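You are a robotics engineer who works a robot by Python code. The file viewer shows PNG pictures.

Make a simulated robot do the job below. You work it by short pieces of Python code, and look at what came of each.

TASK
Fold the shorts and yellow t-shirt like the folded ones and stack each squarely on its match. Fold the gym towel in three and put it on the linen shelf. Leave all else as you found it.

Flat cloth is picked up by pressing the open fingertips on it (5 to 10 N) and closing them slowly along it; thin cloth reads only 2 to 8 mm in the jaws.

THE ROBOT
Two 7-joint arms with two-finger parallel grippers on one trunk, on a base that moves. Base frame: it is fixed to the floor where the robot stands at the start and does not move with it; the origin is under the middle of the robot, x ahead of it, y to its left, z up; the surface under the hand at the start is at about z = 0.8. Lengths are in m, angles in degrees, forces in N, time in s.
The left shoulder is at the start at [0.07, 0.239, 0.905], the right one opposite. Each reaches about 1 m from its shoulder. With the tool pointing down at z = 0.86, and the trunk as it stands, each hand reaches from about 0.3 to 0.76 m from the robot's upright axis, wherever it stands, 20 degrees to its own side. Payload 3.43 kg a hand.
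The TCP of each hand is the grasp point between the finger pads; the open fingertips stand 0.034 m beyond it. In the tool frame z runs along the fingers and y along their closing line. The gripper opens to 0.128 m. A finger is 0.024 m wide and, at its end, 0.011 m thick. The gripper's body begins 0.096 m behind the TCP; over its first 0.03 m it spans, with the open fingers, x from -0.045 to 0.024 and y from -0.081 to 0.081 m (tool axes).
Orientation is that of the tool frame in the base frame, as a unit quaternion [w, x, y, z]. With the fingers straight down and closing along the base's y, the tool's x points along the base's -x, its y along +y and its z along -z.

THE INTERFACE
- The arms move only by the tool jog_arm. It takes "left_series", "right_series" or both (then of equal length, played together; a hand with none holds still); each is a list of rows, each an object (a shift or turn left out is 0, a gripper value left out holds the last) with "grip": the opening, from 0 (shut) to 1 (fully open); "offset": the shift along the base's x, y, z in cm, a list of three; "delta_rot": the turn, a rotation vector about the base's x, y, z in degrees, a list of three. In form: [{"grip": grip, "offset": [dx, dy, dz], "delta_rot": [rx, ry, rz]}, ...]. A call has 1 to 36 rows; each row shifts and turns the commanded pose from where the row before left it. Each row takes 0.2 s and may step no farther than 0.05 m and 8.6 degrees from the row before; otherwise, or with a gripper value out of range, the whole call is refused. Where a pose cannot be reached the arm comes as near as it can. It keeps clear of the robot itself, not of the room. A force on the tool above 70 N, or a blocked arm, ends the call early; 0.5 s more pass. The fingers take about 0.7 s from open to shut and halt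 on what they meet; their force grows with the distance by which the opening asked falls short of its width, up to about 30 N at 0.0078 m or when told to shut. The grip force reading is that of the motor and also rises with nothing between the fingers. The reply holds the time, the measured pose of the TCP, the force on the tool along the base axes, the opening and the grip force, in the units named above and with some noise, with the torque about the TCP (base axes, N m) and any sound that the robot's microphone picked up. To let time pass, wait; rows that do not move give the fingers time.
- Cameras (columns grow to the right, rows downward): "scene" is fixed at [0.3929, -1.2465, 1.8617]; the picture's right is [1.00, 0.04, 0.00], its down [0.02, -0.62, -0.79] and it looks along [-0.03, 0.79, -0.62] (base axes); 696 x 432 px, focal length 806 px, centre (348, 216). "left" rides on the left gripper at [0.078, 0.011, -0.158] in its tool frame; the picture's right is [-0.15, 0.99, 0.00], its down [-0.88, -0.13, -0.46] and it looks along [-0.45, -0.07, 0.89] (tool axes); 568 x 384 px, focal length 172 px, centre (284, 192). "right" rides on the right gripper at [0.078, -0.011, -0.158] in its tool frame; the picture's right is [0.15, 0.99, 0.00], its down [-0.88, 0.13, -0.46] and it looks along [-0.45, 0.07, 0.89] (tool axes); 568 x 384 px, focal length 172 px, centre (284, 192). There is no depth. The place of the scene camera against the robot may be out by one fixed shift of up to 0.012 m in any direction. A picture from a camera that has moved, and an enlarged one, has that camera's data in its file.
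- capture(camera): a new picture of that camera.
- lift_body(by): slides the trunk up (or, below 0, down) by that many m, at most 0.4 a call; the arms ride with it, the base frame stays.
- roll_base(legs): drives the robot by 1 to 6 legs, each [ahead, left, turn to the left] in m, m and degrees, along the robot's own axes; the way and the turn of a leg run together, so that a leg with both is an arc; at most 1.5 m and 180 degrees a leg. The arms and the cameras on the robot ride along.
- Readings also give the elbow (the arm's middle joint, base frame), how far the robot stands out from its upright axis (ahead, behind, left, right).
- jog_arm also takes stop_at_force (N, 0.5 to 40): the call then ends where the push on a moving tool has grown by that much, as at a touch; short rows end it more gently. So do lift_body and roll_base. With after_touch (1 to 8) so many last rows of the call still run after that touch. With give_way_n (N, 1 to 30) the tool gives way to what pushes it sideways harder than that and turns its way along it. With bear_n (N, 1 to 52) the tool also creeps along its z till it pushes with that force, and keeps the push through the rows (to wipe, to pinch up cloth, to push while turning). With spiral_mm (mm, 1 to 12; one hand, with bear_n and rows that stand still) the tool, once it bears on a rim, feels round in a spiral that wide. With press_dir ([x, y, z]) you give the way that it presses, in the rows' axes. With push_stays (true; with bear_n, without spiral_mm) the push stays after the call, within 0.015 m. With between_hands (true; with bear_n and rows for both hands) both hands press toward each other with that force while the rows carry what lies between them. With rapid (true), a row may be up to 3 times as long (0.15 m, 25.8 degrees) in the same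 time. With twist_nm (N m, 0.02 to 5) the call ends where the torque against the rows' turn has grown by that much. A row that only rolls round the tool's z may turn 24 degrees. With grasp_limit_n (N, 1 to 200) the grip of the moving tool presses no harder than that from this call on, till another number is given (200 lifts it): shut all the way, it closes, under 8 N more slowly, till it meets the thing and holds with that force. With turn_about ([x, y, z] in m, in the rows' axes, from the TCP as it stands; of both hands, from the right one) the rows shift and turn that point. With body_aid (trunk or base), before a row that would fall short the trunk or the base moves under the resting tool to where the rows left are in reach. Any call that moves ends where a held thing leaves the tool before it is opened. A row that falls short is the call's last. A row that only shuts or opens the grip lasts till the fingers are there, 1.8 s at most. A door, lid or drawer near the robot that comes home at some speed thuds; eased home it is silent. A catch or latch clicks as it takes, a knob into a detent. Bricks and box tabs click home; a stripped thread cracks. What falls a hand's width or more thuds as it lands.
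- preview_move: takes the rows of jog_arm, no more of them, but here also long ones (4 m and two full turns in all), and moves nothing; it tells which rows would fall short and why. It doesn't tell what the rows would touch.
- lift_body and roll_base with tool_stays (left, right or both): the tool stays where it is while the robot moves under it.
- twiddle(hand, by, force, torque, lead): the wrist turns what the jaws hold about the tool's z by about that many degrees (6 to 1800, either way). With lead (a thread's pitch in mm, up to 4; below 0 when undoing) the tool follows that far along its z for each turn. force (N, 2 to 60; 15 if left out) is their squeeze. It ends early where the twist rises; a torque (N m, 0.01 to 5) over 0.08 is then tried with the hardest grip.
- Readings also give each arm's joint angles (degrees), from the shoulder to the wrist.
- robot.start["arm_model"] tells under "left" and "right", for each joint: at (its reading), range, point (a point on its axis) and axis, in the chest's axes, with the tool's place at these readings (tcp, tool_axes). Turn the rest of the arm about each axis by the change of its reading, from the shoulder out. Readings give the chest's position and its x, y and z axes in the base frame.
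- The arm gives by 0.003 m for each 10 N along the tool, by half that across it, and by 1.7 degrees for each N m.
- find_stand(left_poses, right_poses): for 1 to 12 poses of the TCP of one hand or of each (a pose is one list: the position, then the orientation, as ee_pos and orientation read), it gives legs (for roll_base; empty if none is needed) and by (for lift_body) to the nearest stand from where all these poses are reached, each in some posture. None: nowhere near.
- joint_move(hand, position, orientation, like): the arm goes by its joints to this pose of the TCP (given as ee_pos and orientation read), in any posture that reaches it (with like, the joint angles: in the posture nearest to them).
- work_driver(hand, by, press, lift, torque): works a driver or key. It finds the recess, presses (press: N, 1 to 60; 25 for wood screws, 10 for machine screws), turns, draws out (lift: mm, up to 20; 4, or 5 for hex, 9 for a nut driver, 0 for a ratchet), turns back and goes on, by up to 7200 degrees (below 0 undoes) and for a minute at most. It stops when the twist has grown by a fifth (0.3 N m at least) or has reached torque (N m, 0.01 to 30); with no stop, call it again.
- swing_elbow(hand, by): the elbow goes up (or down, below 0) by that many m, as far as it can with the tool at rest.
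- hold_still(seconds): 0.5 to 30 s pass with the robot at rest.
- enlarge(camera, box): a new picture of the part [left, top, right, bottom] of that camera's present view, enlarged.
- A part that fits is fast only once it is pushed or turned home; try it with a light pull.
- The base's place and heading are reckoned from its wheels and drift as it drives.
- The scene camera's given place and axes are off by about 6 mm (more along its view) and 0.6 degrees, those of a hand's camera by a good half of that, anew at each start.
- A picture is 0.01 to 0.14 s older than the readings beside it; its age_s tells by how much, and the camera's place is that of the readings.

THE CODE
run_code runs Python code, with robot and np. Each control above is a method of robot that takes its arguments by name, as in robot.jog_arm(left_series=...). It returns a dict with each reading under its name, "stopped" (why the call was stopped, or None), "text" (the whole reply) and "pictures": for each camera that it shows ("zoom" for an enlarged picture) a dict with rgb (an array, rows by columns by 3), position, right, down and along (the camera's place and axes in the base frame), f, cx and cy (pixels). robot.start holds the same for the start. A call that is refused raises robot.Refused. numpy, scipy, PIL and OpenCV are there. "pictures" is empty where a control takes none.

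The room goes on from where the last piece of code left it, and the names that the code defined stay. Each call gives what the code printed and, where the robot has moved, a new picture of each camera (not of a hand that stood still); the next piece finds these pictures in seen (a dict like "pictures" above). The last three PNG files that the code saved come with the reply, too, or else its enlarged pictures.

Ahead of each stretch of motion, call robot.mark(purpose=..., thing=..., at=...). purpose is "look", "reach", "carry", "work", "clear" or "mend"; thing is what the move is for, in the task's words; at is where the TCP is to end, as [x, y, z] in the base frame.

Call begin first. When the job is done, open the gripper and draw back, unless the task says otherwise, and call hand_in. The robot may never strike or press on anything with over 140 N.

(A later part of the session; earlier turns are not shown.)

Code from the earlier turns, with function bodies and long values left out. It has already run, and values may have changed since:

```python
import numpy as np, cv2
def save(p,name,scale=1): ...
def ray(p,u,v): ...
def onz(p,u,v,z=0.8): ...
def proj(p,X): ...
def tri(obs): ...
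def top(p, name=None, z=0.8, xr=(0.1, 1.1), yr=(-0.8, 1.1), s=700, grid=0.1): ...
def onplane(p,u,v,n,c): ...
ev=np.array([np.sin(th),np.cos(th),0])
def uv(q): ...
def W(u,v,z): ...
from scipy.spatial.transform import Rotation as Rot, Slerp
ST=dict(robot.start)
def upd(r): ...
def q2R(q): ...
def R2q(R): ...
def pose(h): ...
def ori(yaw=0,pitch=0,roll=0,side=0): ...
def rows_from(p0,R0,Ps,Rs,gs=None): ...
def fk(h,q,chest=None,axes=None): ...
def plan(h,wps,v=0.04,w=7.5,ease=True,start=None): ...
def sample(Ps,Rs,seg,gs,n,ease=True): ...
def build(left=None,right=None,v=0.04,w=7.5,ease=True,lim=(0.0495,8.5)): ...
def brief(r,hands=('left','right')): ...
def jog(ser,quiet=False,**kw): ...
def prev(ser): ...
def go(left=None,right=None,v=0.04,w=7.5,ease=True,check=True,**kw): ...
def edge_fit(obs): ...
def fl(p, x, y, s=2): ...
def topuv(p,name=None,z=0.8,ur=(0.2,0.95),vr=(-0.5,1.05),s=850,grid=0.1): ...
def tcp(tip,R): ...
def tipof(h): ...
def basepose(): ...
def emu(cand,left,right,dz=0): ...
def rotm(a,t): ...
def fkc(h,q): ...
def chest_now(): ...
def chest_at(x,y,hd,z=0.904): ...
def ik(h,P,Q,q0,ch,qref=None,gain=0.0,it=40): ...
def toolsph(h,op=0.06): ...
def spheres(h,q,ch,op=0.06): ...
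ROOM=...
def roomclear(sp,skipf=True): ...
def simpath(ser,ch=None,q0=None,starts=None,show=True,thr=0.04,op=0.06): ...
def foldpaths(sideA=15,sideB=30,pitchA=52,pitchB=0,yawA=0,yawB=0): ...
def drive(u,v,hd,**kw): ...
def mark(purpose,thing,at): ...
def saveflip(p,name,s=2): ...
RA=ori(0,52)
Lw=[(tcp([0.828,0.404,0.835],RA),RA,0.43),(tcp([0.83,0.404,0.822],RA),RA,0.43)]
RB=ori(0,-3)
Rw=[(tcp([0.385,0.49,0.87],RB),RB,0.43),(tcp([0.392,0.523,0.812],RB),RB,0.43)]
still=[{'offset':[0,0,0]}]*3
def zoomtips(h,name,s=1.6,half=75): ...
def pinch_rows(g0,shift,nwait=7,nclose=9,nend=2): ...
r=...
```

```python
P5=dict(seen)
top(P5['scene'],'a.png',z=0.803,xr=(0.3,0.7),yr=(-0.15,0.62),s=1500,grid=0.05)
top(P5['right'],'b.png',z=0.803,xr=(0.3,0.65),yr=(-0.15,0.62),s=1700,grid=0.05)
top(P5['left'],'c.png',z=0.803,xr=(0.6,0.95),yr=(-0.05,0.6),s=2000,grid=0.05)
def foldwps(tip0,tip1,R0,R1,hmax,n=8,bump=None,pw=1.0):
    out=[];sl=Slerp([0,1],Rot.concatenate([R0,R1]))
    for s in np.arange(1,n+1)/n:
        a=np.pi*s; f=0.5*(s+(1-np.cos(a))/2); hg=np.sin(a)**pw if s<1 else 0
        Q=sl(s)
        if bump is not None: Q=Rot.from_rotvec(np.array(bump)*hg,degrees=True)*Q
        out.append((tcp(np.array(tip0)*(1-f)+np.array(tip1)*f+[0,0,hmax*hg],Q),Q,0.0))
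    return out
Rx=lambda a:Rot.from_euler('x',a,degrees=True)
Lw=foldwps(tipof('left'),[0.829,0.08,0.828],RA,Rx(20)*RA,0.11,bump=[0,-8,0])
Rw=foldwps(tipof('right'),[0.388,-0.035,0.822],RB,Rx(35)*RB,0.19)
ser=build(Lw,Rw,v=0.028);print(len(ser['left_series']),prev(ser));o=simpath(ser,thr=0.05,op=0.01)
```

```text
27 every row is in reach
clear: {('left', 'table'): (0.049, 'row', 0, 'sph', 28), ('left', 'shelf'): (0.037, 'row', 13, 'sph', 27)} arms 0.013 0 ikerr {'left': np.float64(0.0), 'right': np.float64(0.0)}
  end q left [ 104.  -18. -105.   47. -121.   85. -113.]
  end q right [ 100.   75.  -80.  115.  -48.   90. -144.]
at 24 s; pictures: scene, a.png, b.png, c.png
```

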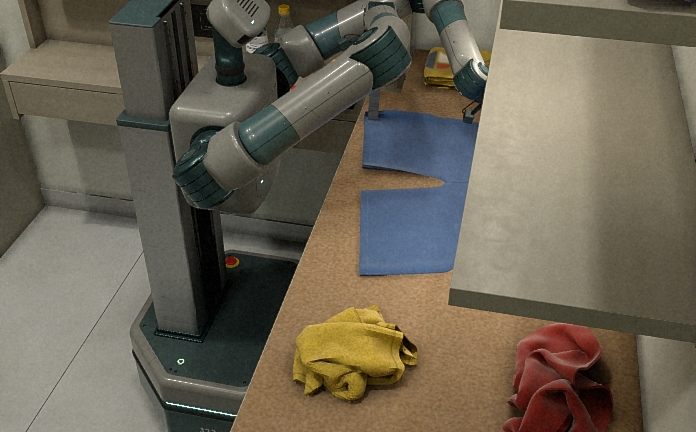

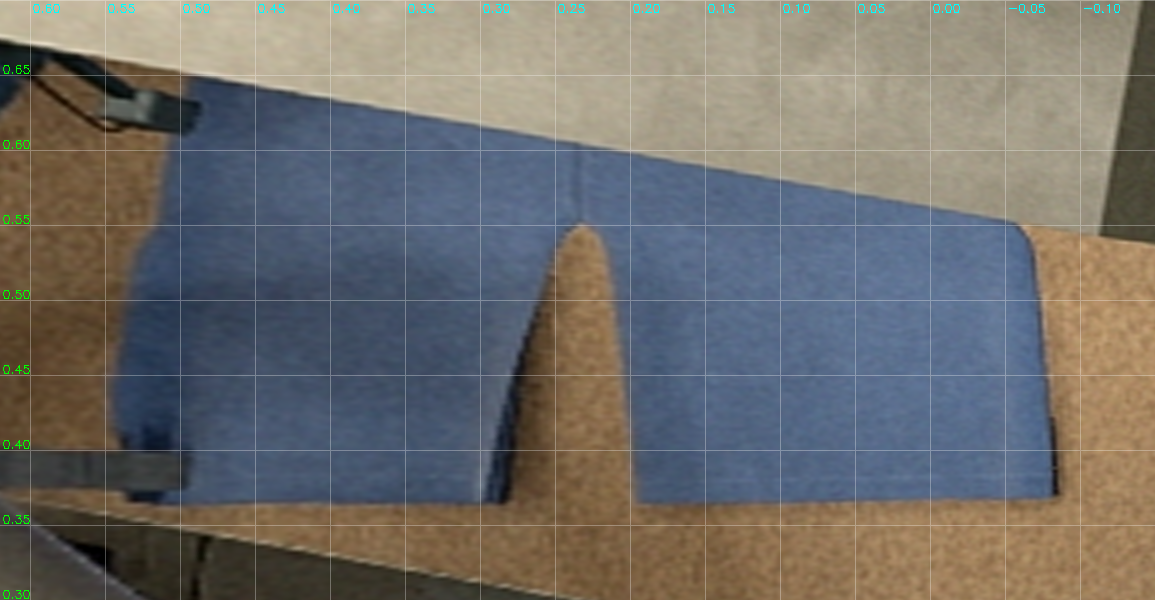

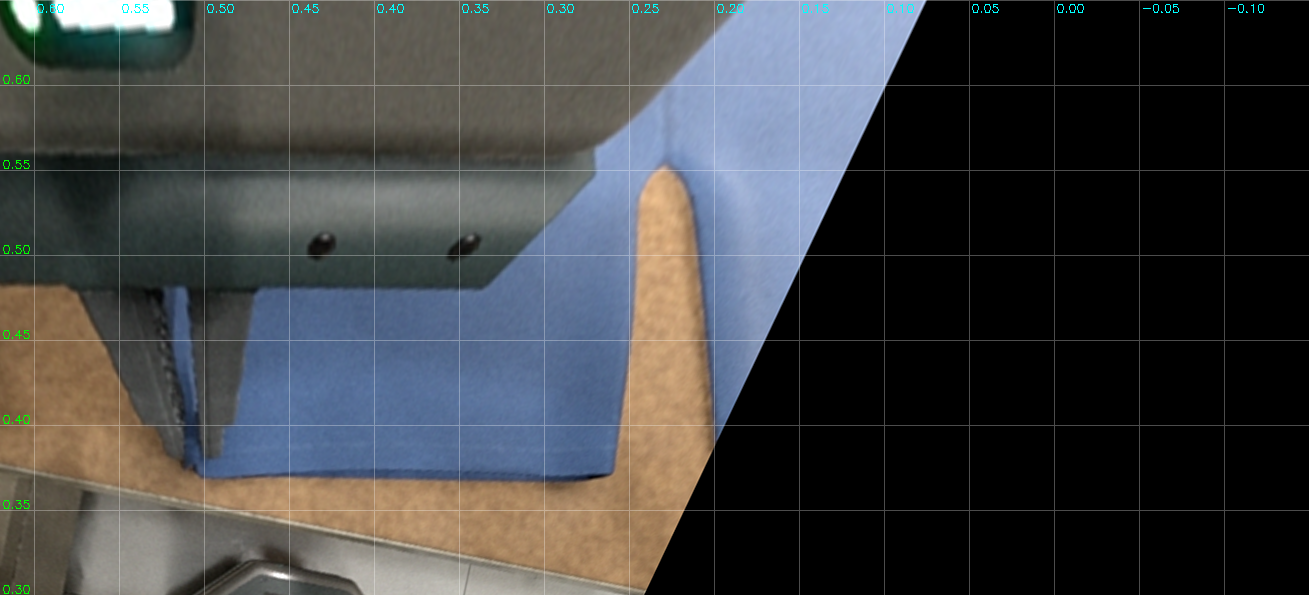

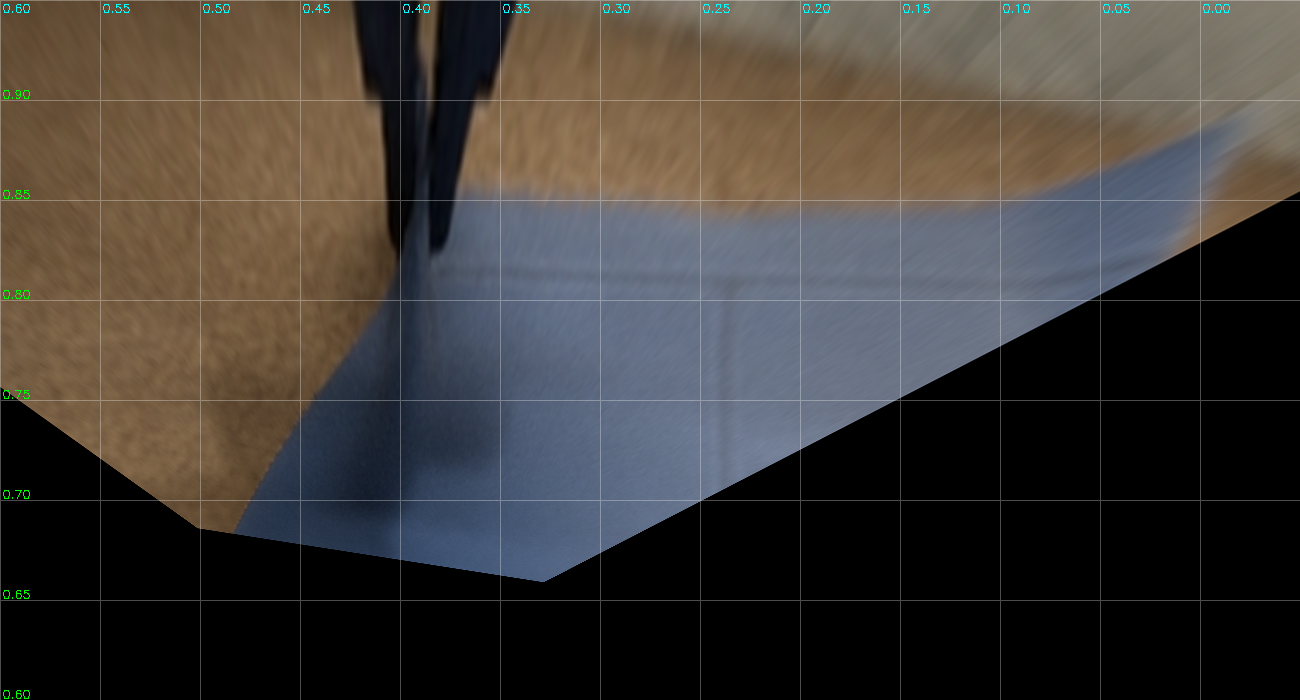

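```python
mark('work','the shorts',Lw[-1][0])
r=go(Lw[:5],Rw[:5],v=0.028)
```

```text
t 28.6 stopped: None
  left [0.8005, 0.1783, 0.9386] uv [0.756 0.319 0.939] F [-0.3, -0.1, 1.0] open 0.0058 gf 3.3 elb [0.497, 0.469, 1.117] q [121.4, 0.9, -113.6, 78.8, -115.3, 80.0, -94.9]
  right [0.3909, 0.1347, 1.0197] uv [0.361 0.202 1.02 ] F [-0.3, 0.5, -1.0] open 0.0086 gf 28.1 elb [0.268, -0.224, 1.097] q [123.6, 42.8, -76.4, 111.7, -40.6, 92.9, -109.0]
   left joints allow a turn about the tool's z of [80.0, -300.0];   right joints allow a turn about the tool's z of [250.0, -80.0];   trunk travel left (down, up) [-0.385, 0.555];   robot x, y, heading [0.0194, 0.3392, -10.2];   chest position [0.0251, 0.3361, 0.9047];
at 29 s; pictures: scene, right, left
```

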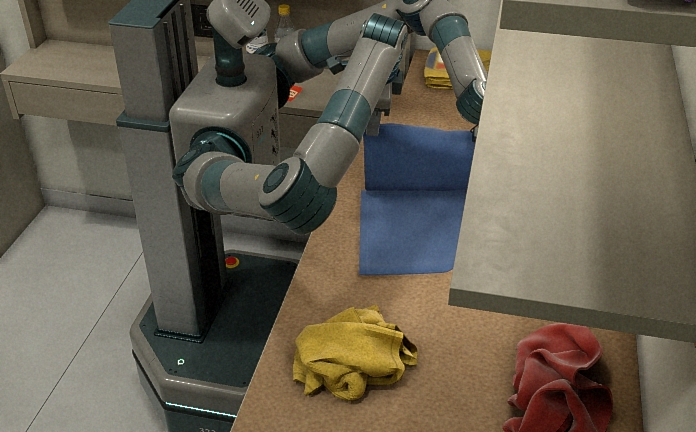

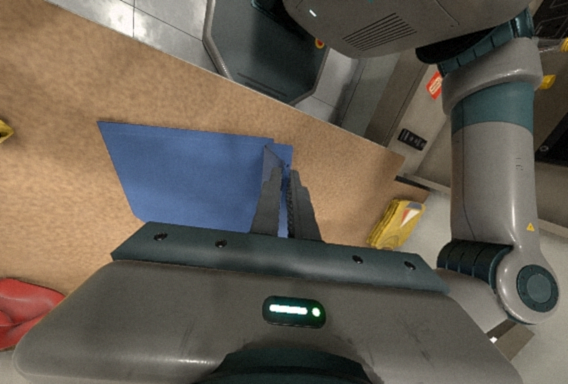

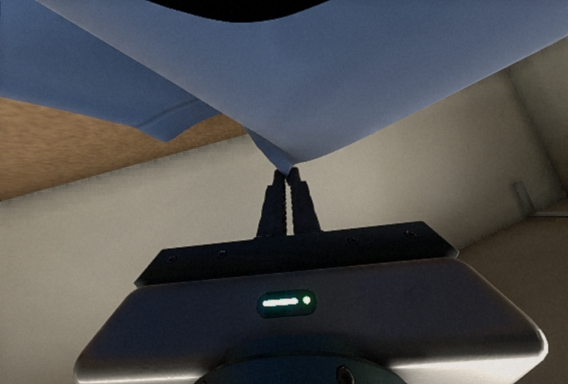

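```python
Lw[-1]=(tcp([0.829,0.084,0.828],Lw[-1][1]),Lw[-1][1],0.0)
r=go(Lw[5:],Rw[5:],v=0.025)
print(tipof('left'),tipof('right'))
zoomtips('left','a.png',half=110);zoomtips('right','b.png',half=110);
```

```text
t 31.9 stopped: None
  left [0.8027, 0.0762, 0.8479] uv [0.776 0.218 0.848] F [-0.7, -0.2, 1.7] open 0.0058 gf 3.4 elb [0.48, 0.337, 1.028] q [110.1, -17.4, -115.5, 50.9, -110.7, 81.0, -108.1]
  right [0.3902, -0.054, 0.8502] uv [0.394 0.017 0.85 ] F [-0.3, 0.8, -0.9] open 0.0035 gf 29.4 elb [0.116, -0.333, 0.937] q [100.4, 73.9, -78.8, 115.4, -47.4, 89.9, -143.3]
   left joints allow a turn about the tool's z of [60.0, -300.0];   right joints allow a turn about the tool's z of [320.0, -30.0];   trunk travel left (down, up) [-0.385, 0.555];   robot x, y, heading [0.0194, 0.3392, -10.2];   chest position [0.0246, 0.335, 0.9036];
[0.83  0.083 0.828] [ 0.388 -0.035  0.822]
at 32 s; pictures: scene, right, left, a.png, b.png
```

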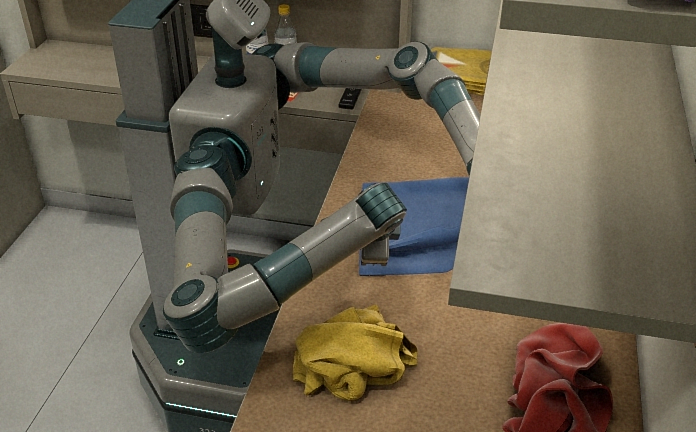

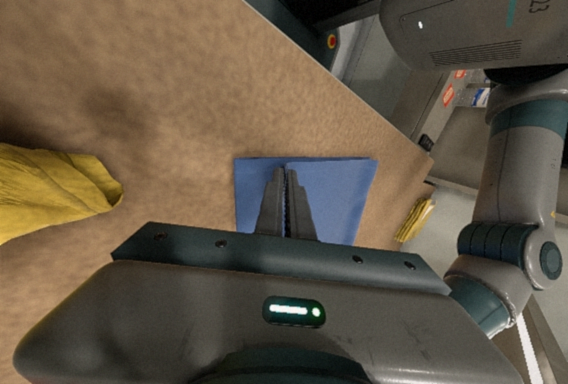

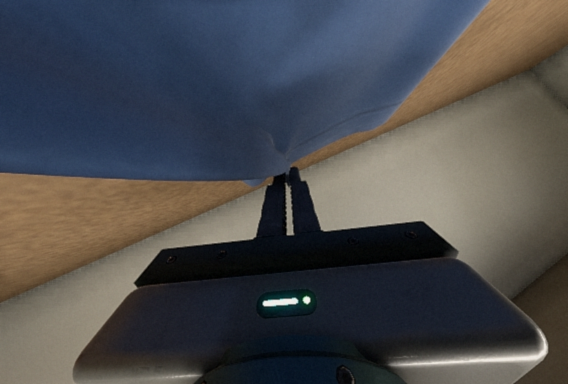

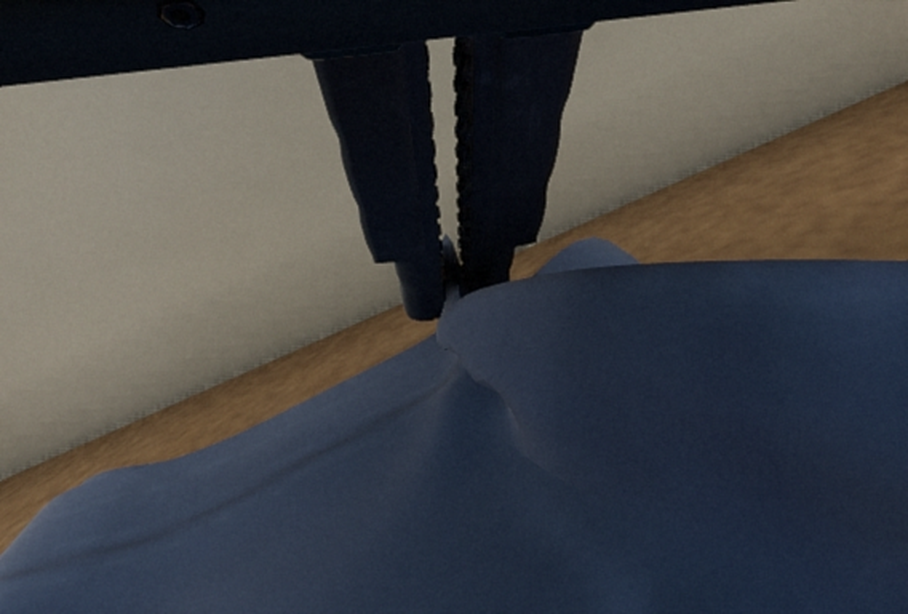

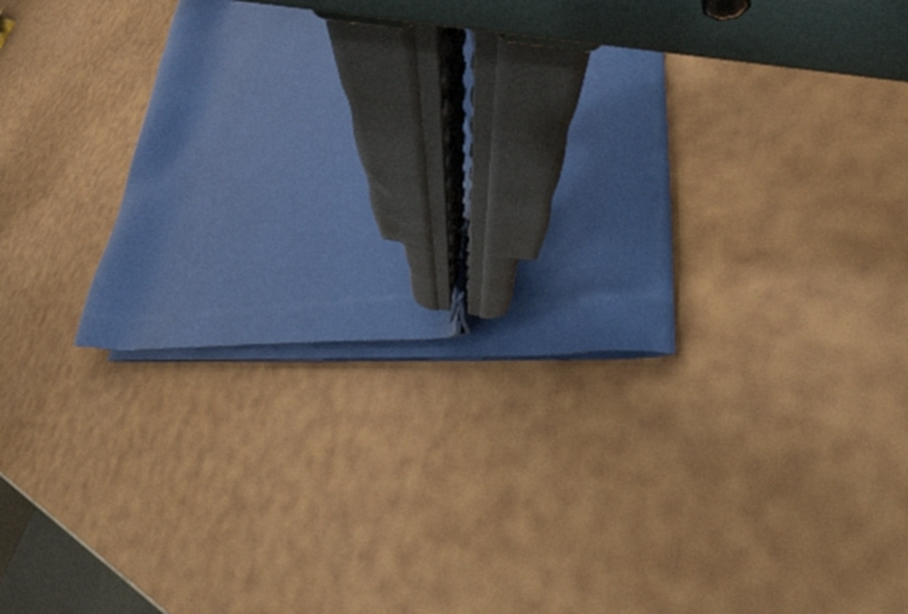

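```python
P6=dict(seen)
top(P6['scene'],'a.png',z=0.805,xr=(0.3,0.7),yr=(-0.15,0.35),s=2000,grid=0.05)
r=robot.enlarge(camera='right', box=[220,140,400,262]);top(r['pictures']['zoom'],'b.png',z=0.805,xr=(0.3,0.65),yr=(-0.15,0.35),s=2000,grid=0.05)
top(P6['left'],'c.png',z=0.81,xr=(0.6,0.95),yr=(-0.15,0.35),s=2000,grid=0.05)
```

```text
at 32 s; pictures: a.png, b.png, c.png
```

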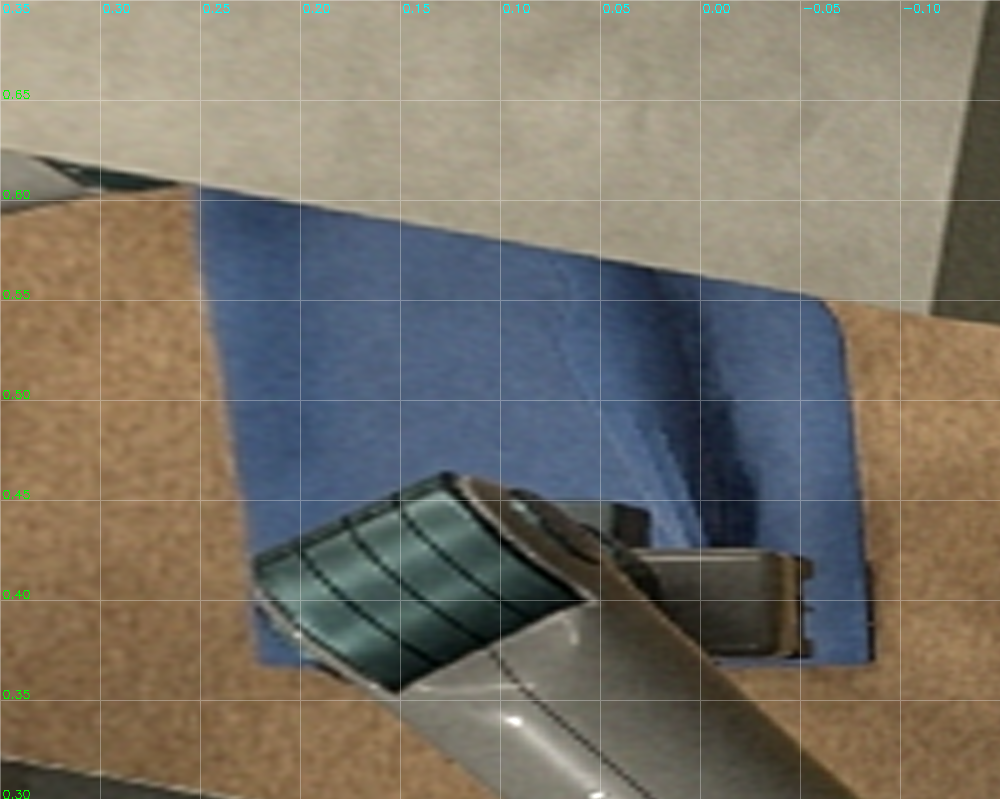

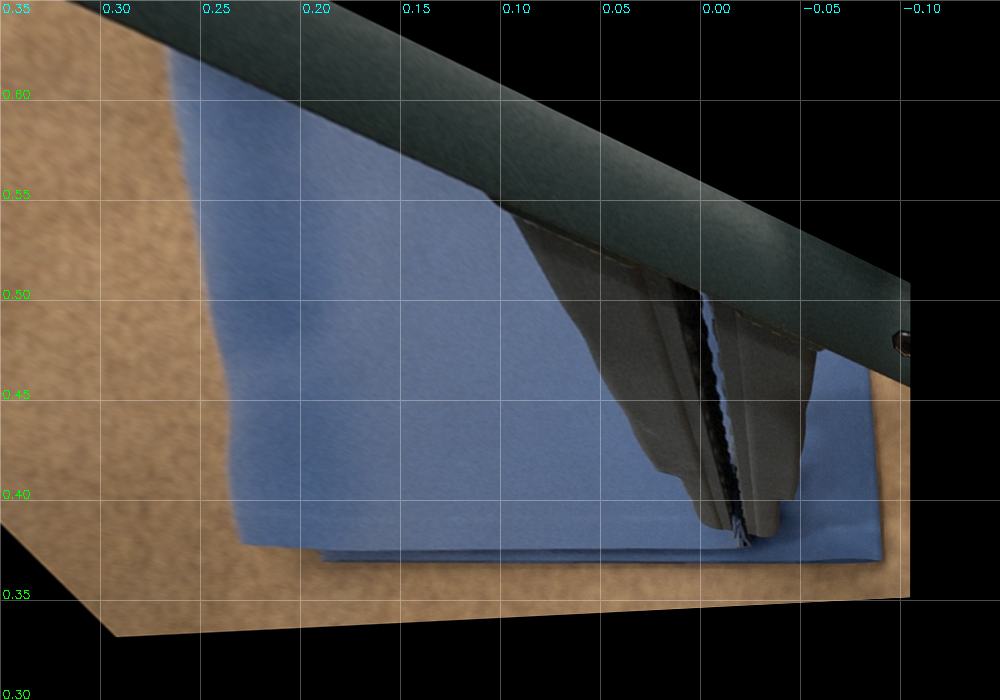

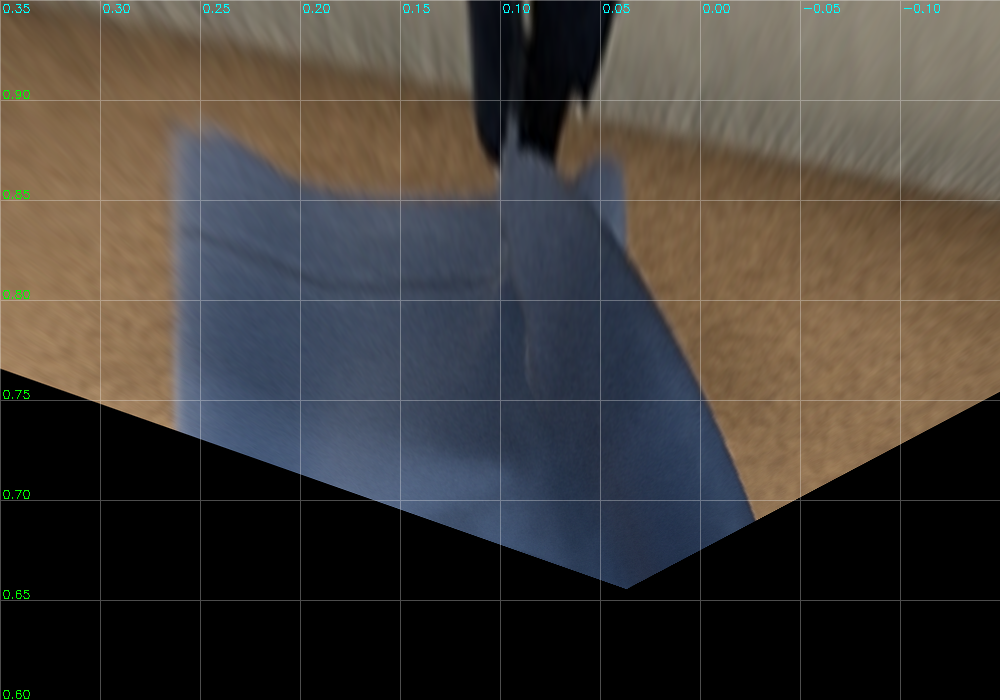

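```python
r=robot.enlarge(camera='scene', box=[340,170,500,285]);save(r['pictures']['zoom'],'a.png',1.5)
saveflip(P6['left'],'b.png',2)
```

```text
at 32 s; pictures: a.png, b.png
```

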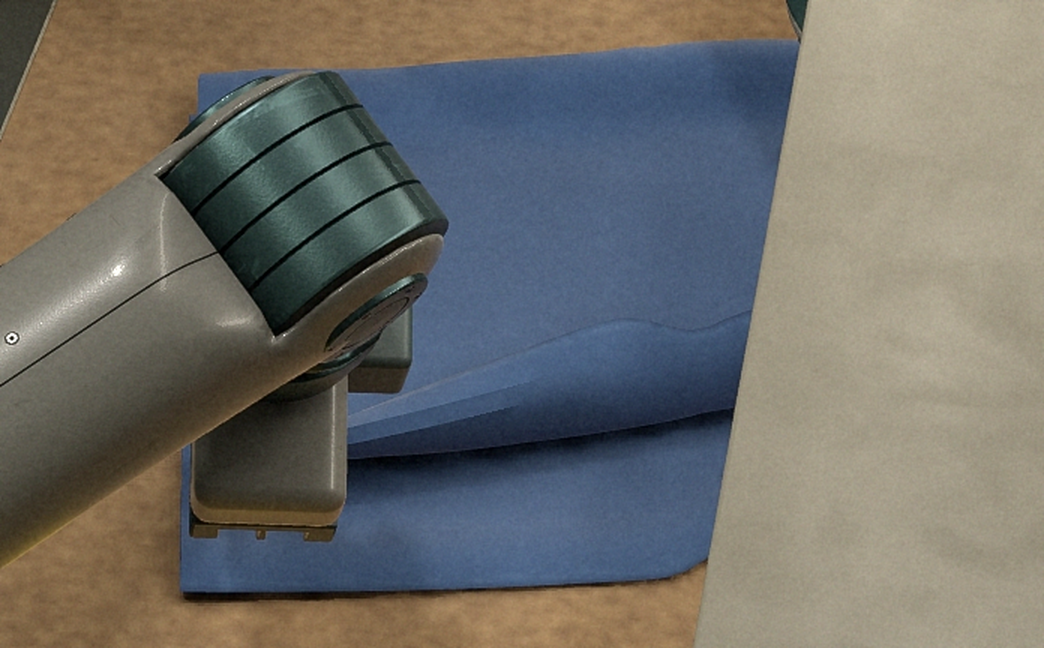

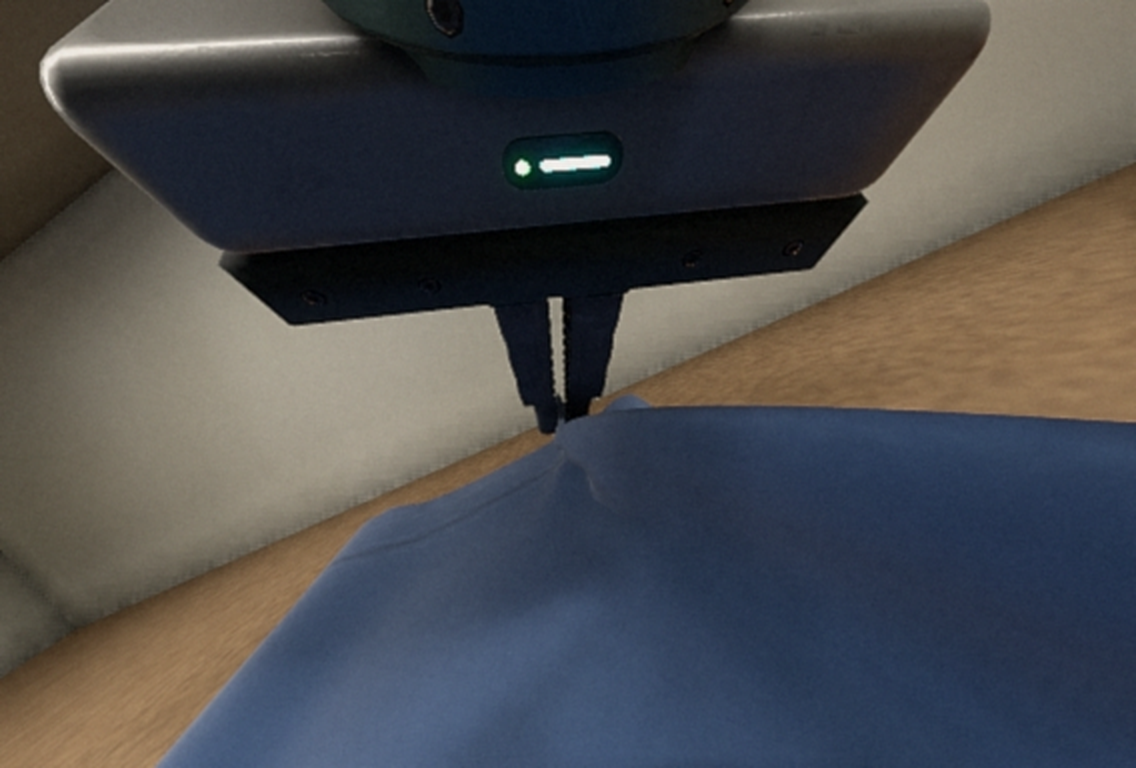

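```python
pl,Ql=pose('left');pr,Qr=pose('right')
mark('work','the shorts',pr+[-0.003,-0.017,0])
r=go([(pl+[0,-0.012,-0.003],Ql,0)],[(pr+[-0.003,-0.017,-0.001],Qr,0)],v=0.01,quiet=True)
pl,Ql=pose('left');pr,Qr=pose('right')
mark('clear','the shorts',pr+[0,-0.07,0.07])
ser={'left_series':[{'offset':[0,0,0.2],'grip':0.12},{'offset':[0,-0.3,0.3],'grip':0.25},{'offset':[0,-0.6,0.3],'grip':0.3},{'offset':[-0.3,-1.0,0.8]},{'offset':[-0.8,-1.0,1.5]},{'offset':[-1.5,-0.5,2]},{'offset':[-2,0,1.5]}],
     'right_series':[{'offset':[0,0,0.2],'grip':0.12},{'offset':[0,-0.3,0.3],'grip':0.25},{'offset':[0,-0.8,0.3],'grip':0.3},{'offset':[0,-1.4,0.8]},{'offset':[0,-1.6,1.5]},{'offset':[0,-1.5,2]},{'offset':[0,-0.5,2]}]}
print(prev(ser));r=jog(ser)
```

```text
left hand would fall short: row 5 (row 5: joint 2 at its end (1 is at the shoulder); short by 0.004 m and 0.0 degrees; another posture of the arm reaches the last pose; with body_aid the robot looks for a place from which the rows are in reach)
t 35.3 stopped: None
  left [0.7929, 0.038, 0.8728] uv [0.773 0.179 0.873] F [0.4, -0.1, 1.3] open 0.039 gf 0.0 elb [0.468, 0.299, 0.976] q [100.7, -22.8, -89.8, 37.8, -135.5, 90.3, -121.1]
  right [0.3866, -0.1123, 0.8798] uv [ 0.4   -0.041  0.88 ] F [-1.7, -0.3, -1.6] open 0.0384 gf 0.0 elb [0.1, -0.335, 0.94] q [101.7, 76.0, -76.5, 107.0, -45.6, 98.8, -148.7]
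   left hand out of reach, approached as far as the arm can row 5 (row 5: joint 2 at its end (1 is at the shoulder); short by 0.004 m and 0.0 degrees);   left joints allow a turn about the tool's z of [50.0, -290.0];   right joints allow a turn about the tool's z of [330.0, -20.0];   trunk travel left (down, up) [-0.385, 0.555];   robot x, y, heading [0.0194, 0.3392, -10.2];   chest position [0.0245, 0.3347, 0.9045];
at 35 s; pictures: scene, right, left
```

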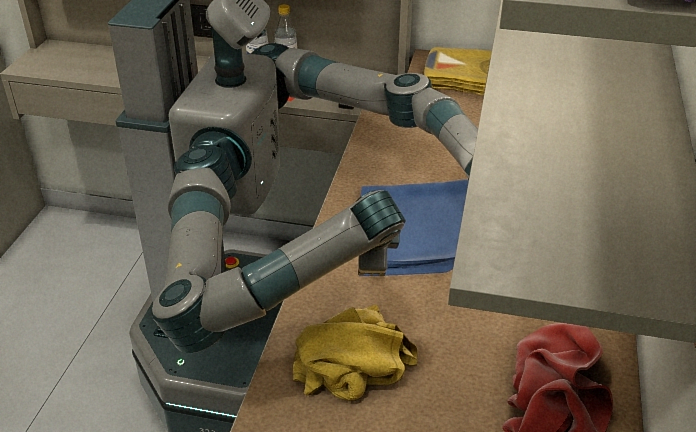

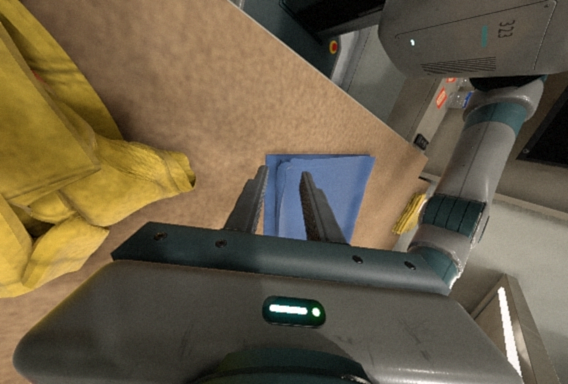

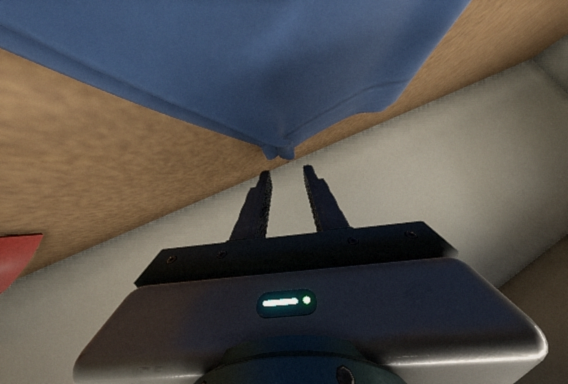

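```python
P7=dict(seen)
r=robot.enlarge(camera='scene', box=[340,170,500,285]);save(r['pictures']['zoom'],'a.png',1.5)
zoomtips('left','b.png',half=80);
r=robot.enlarge(camera='right', box=[240,140,340,208]);saveflip(r['pictures']['zoom'],'c.png',1.8)
```

```text
at 35 s; pictures: a.png, b.png, c.png
```

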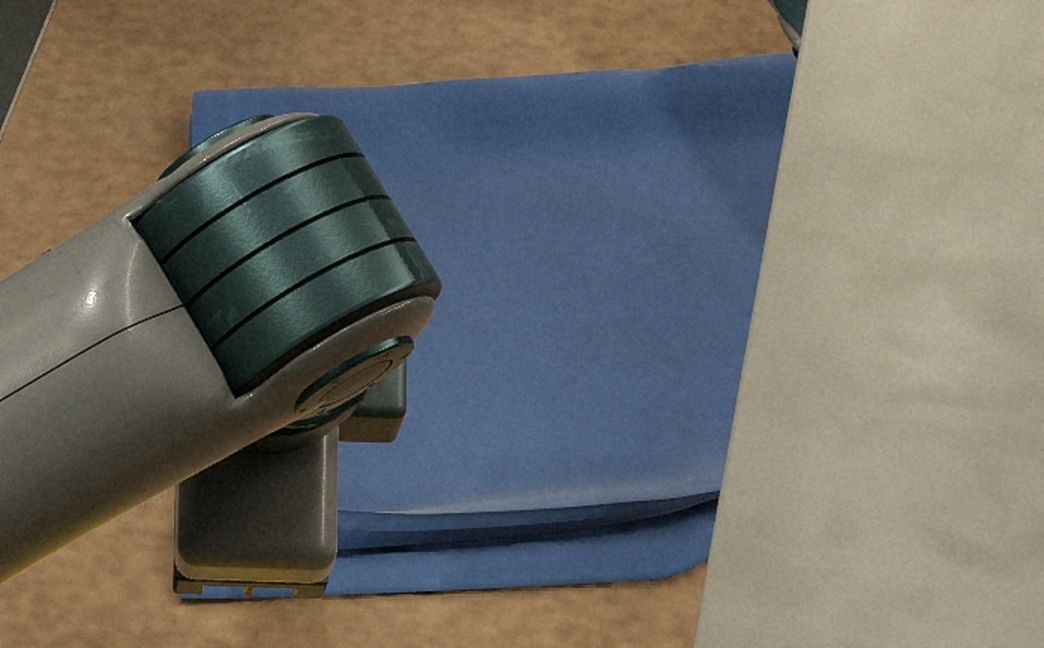

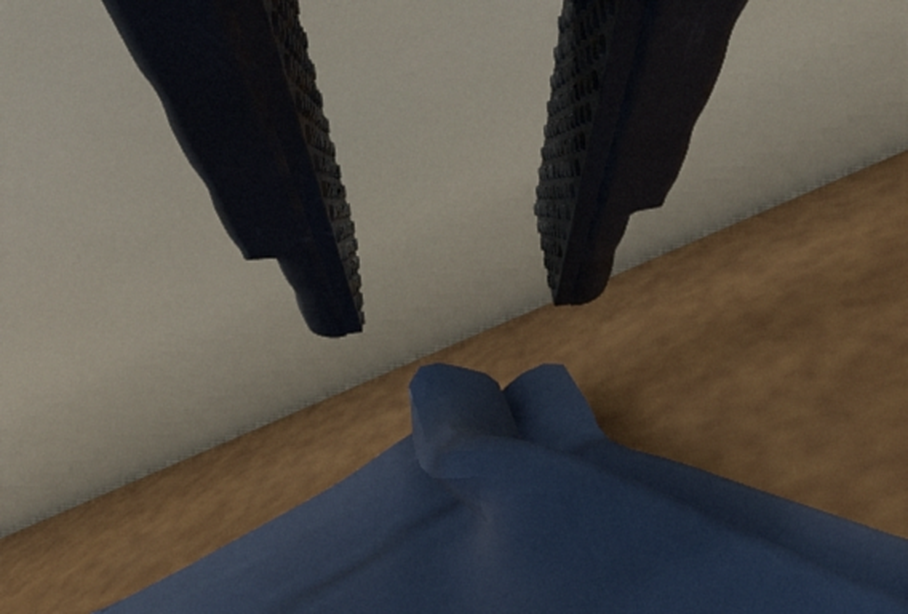

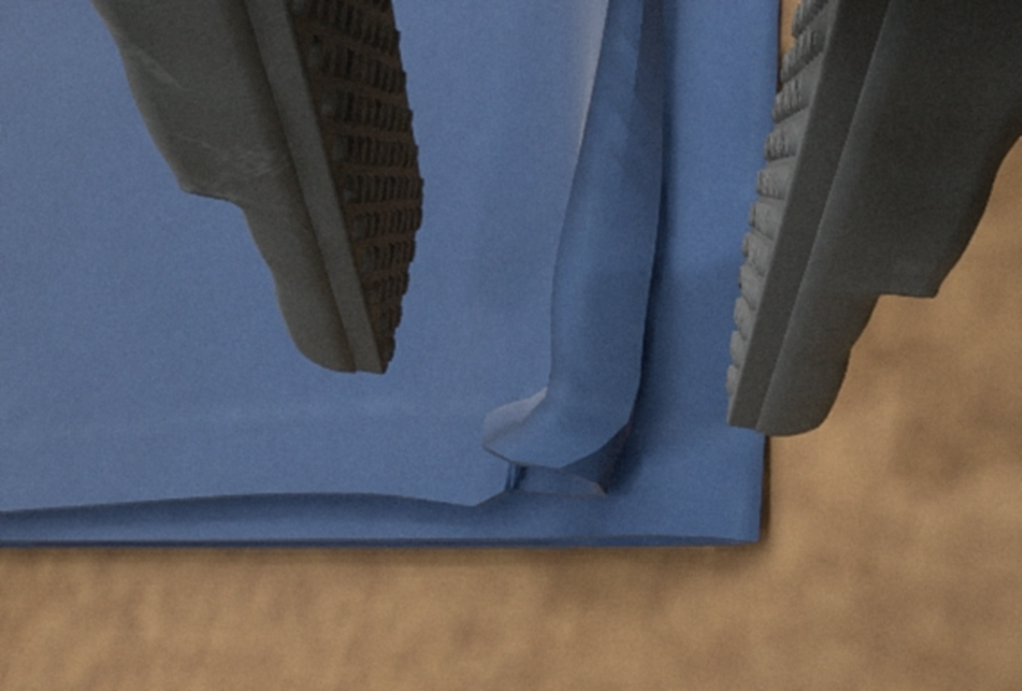

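```python
r=robot.enlarge(camera='right', box=[400,20,568,240]);Zt=r['pictures']['zoom'];save(Zt,'a.png',2)
save(P5['right'],'b.png',2)
print(Zt['rgb'].shape)
```

```text
(384, 568, 3)
at 35 s; pictures: a.png, b.png
```

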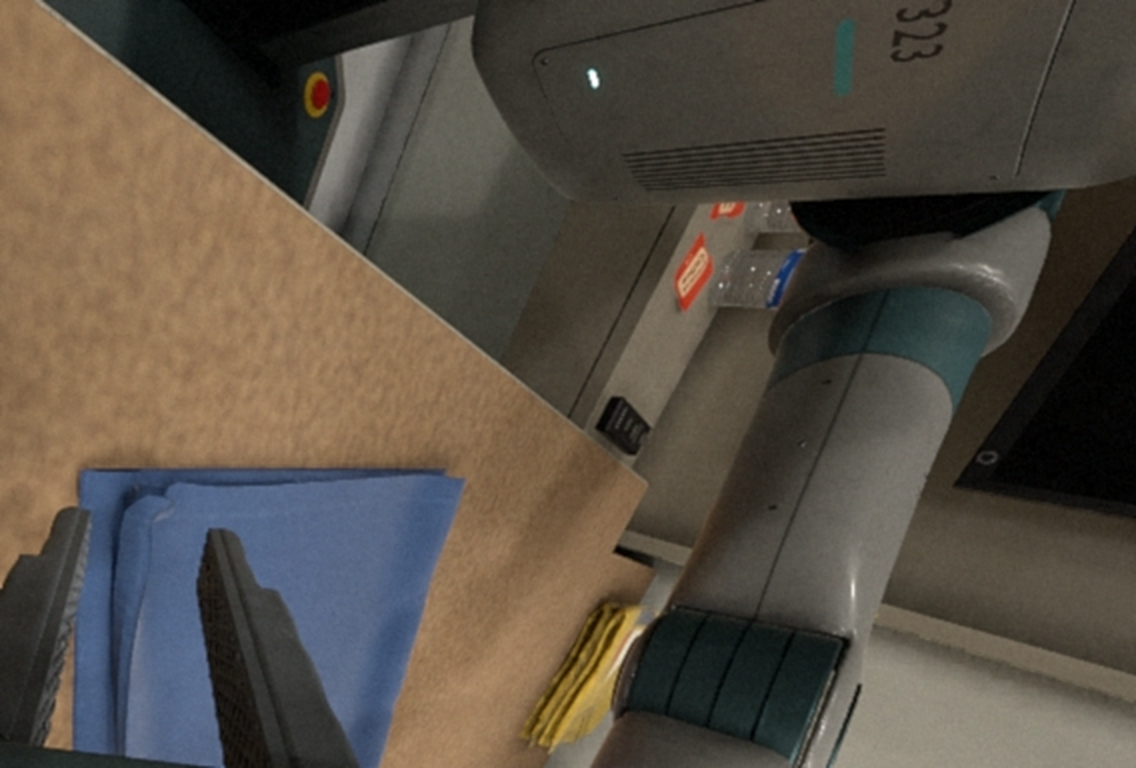

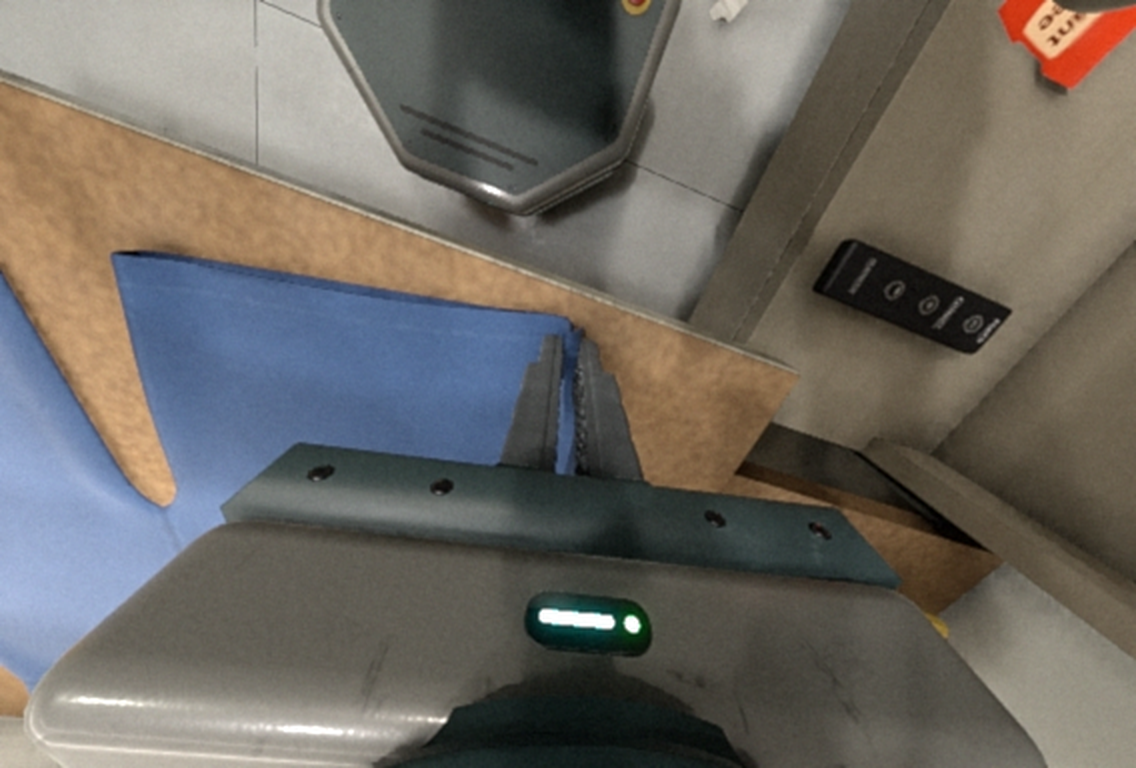

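```python
print(uv(onplane(Zt,955/2,485/2,ev,0.92)))
ROOM['tv']=((-0.9,0.90,0.7),(0.33,1.0,2.0))
Ry=lambda a:Rot.from_euler('y',a,degrees=True);Rz=lambda a:Rot.from_euler('z',a,degrees=True)
def chain(segs,ch,q0,starts,thr=0.04,op=0.02,v=0.04):
    """simulate waypoint lists from given starts; returns end q, end poses"""
    global pose
    old=pose
    pose=lambda h:starts[h]
    try: ser=build(segs.get('left'),segs.get('right'),v=v)
    finally: pose=old
    o=simpath(ser,ch=ch,q0=q0,starts=starts,thr=thr,op=op)
    q1=dict(q0);s1=dict(starts)
    for h in segs: q1[h]=o[0][h][-1][0];s1[h]=(np.array(segs[h][-1][0]),segs[h][-1][1])
    return q1,s1
def carry(starts,ch0,ch1):
    Rr=ch1[1]@ch0[1].T
    return {h:(Rr@(p-ch0[0])+ch1[0],Rot.from_matrix(Rr)*Q) for h,(p,Q) in starts.items()}
qn=lambda:{h:np.array(ST[h+'_joint angles']) for h in('left','right')}
sn=lambda:{h:pose(h) for h in('left','right')}
GL=Rx(-12)*ori(90);GRt=Rx(12)*ori(-90)
def T(tip,Q,g=None): return (tcp(tip,Q),Q,g)
app={'left':[T([0.66,0.16,0.88],ori(20,40),0.4),T([0.585,0.205,0.86],Ry(-8)*Rx(-10)*ori(75),0.5),T([0.585,0.205,0.825],GL,0.5)],
     'right':[T([0.43,-0.08,0.89],Rx(25)*ori(-30),0.4),T([0.56,-0.03,0.86],Rx(14)*ori(-78),0.5),T([0.585,-0.02,0.825],GRt,0.5)]}
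ch0=chest_now();q1,s1=chain(app,ch0,qn(),sn(),op=0.06)
print(prev(build(app['left'],app['right'])))
def HL(p,yaw=0): return Rz(-10.3+yaw)*Ry(-p)*GL
def HR(p,yaw=0): return Rz(-10.3+yaw)*Ry(-p)*GRt
lift={'left':[T([0.57,0.205,0.88],Ry(-20)*GL),T(W(0.50,0.36,1.0),HL(45,5)),T(W(0.50,0.40,1.12),HL(65))],'right':[T([0.57,-0.02,0.88],Ry(-20)*GRt),T(W(0.52,0.135,1.0),HR(45,5)),T(W(0.50,0.175,1.12),HR(65))]}
q2,s2=chain(lift,ch0,q1,s1)
for (bu,bv,bh,dz) in [(0.0,0.40,-10.3,0.2),(0.0,0.40,-10.3,0.0),(0.03,0.42,-10.3,0.35),(0.03,0.42,0,0.35),(0.03,0.36,0,0.2)]:
    b=W(bu,bv,0);ch1=chest_at(b[0],b[1],bh,0.904+dz);s3=carry(s2,ch0,ch1)
    pts=[(0.52,1.46,95),(0.7,1.465,106),(0.87,1.46,108),(0.75,1.33,92),(0.63,1.225,80)]
    pl_={'left':[T(W(u_,0.765,z_),HL(p_)) for u_,z_,p_ in pts],'right':[T(W(u_,0.54,z_),HR(p_)) for u_,z_,p_ in pts]}
    print(bu,bv,bh,dz);chain(pl_,ch1,q2,s3)
```

```text
[0.176 0.92  1.005]
clear: {('left', 'shelf'): (0.02, 'row', 15, 'sph', 27), ('right', 'shelf'): (-0.026, 'row', 14, 'sph', 27)} arms 0.091 17 ikerr {'left': np.float64(0.0), 'right': np.float64(0.0)}
  end q left [104.  18. -81.  94. -75.  90.  -1.]
  end q right [110.  45. -94.  90. -66.  94. -53.]
every row is in reach
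clear: {('left', 'shelf'): (0.029, 'row', 0, 'sph', 27), ('right', 'shelf'): (-0.0, 'row', 0, 'sph', 27)} arms 0.091 10 ikerr {'left': np.float64(0.0), 'right': np.float64(0.0)}
  end q left [ 131.   33.  -74.  125. -104.   91.   -2.]
  end q right [137.  49. -81. 129. -99.  82. -11.]
0.0 0.4 -10.3 0.2
clear: {('left', 'shelf'): (0.008, 'row', 34, 'sph', 5), ('left', 'upper'): (0.011, 'row', 18, 'sph', 11), ('left', 'wall'): (0.023, 'row', 22, 'sph', 5), ('left', 'lwall'): (-0.07, 'row', 4, 'sph', 35), ('left', 'tv'): (-0.07, 'row', 1, 'sph', 35), ('right', 'shelf'): (0.008, 'row', 34, 'sph', 0), ('right', 'upper'): (0.011, 'row', 18, 'sph', 23), ('right', 'wall'): (0.023, 'row', 22, 'sph', 0)} arms 0.091 13 ikerr {'left': np.float64(0.0), 'right': np.float64(0.0)}
  end q left [ 106.   80.  -76.  130. -126.   52.  -34.]
  end q right [ 143.   -0. -114.  115. -131.   72.   35.]
0.0 0.4 -10.3 0.0
clear: {('left', 'shelf'): (0.008, 'row', 39, 'sph', 5), ('left', 'upper'): (0.012, 'row', 22, 'sph', 11), ('left', 'wall'): (0.021, 'row', 27, 'sph', 5), ('left', 'lwall'): (-0.07, 'row', 36, 'sph', 35), ('left', 'tv'): (-0.07, 'row', 2, 'sph', 35), ('right', 'shelf'): (0.008, 'row', 39, 'sph', 0), ('right', 'upper'): (0.012, 'row', 22, 'sph', 23), ('right', 'wall'): (0.037, 'row', 27, 'sph', 0)} arms 0.091 17 ikerr {'left': np.float64(0.0), 'right': np.float64(0.034)}
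  end q left [ 123.   65.  -68.  108. -105.   69.  -51.]
  end q right [ 150.    5. -102.   94. -112.   66.    3.]
0.03 0.42 -10.3 0.35
clear: {('left', 'shelf'): (0.008, 'row', 32, 'sph', 5), ('left', 'upper'): (0.011, 'row', 16, 'sph', 11), ('left', 'wall'): (0.022, 'row', 21, 'sph', 5), ('left', 'lwall'): (-0.07, 'row', 3, 'sph', 35), ('left', 'tv'): (-0.07, 'row', 2, 'sph', 35), ('right', 'shelf'): (0.008, 'row', 32, 'sph', 0), ('right', 'upper'): (0.011, 'row', 16, 'sph', 23), ('right', 'wall'): (0.022, 'row', 21, 'sph', 0)} arms 0.09 22 ikerr {'left': np.float64(0.034), 'right': np.float64(0.0)}
  end q left [  29.   80.  -20.  143. -153.   51.  -24.]
  end q right [ 138.  -12. -127.  127. -142.   82.   61.]
0.03 0.42 0 0.35
clear: {('left', 'shelf'): (0.008, 'row', 28, 'sph', 5), ('left', 'upper'): (0.011, 'row', 13, 'sph', 11), ('left', 'wall'): (0.021, 'row', 17, 'sph', 5), ('left', 'lwall'): (-0.07, 'row', 1, 'sph', 35), ('left', 'tv'): (-0.07, 'row', 0, 'sph', 35), ('right', 'shelf'): (0.008, 'row', 28, 'sph', 0), ('right', 'upper'): (0.011, 'row', 13, 'sph', 23), ('right', 'wall'): (0.021, 'row', 17, 'sph', 0)} arms 0.089 17 ikerr {'left': np.float64(0.001), 'right': np.float64(0.003)}
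  end q left [  48.   59.  -34.  137. -147.   57.  -39.]
  end q right [ 134.   -2. -128.  134. -141.   93.   58.]
0.03 0.36 0 0.2
clear: {('left', 'shelf'): (0.008, 'row', 32, 'sph', 5), ('left', 'upper'): (0.011, 'row', 16, 'sph', 11), ('left', 'wall'): (0.022, 'row', 21, 'sph', 5), ('left', 'lwall'): (-0.07, 'row', 4, 'sph', 35), ('left', 'tv'): (-0.07, 'row', 1, 'sph', 35), ('right', 'shelf'): (0.008, 'row', 32, 'sph', 0), ('right', 'upper'): (0.011, 'row', 16, 'sph', 23), ('right', 'wall'): (0.022, 'row', 21, 'sph', 0)} arms 0.09 5 ikerr {'left': np.float64(0.0), 'right': np.float64(0.0)}
  end q left [ 103.   72.  -75.  126. -123.   45.  -39.]
  end q right [ 140.    4. -110.  120. -127.   86.   34.]
at 35 s; pictures: scene
```

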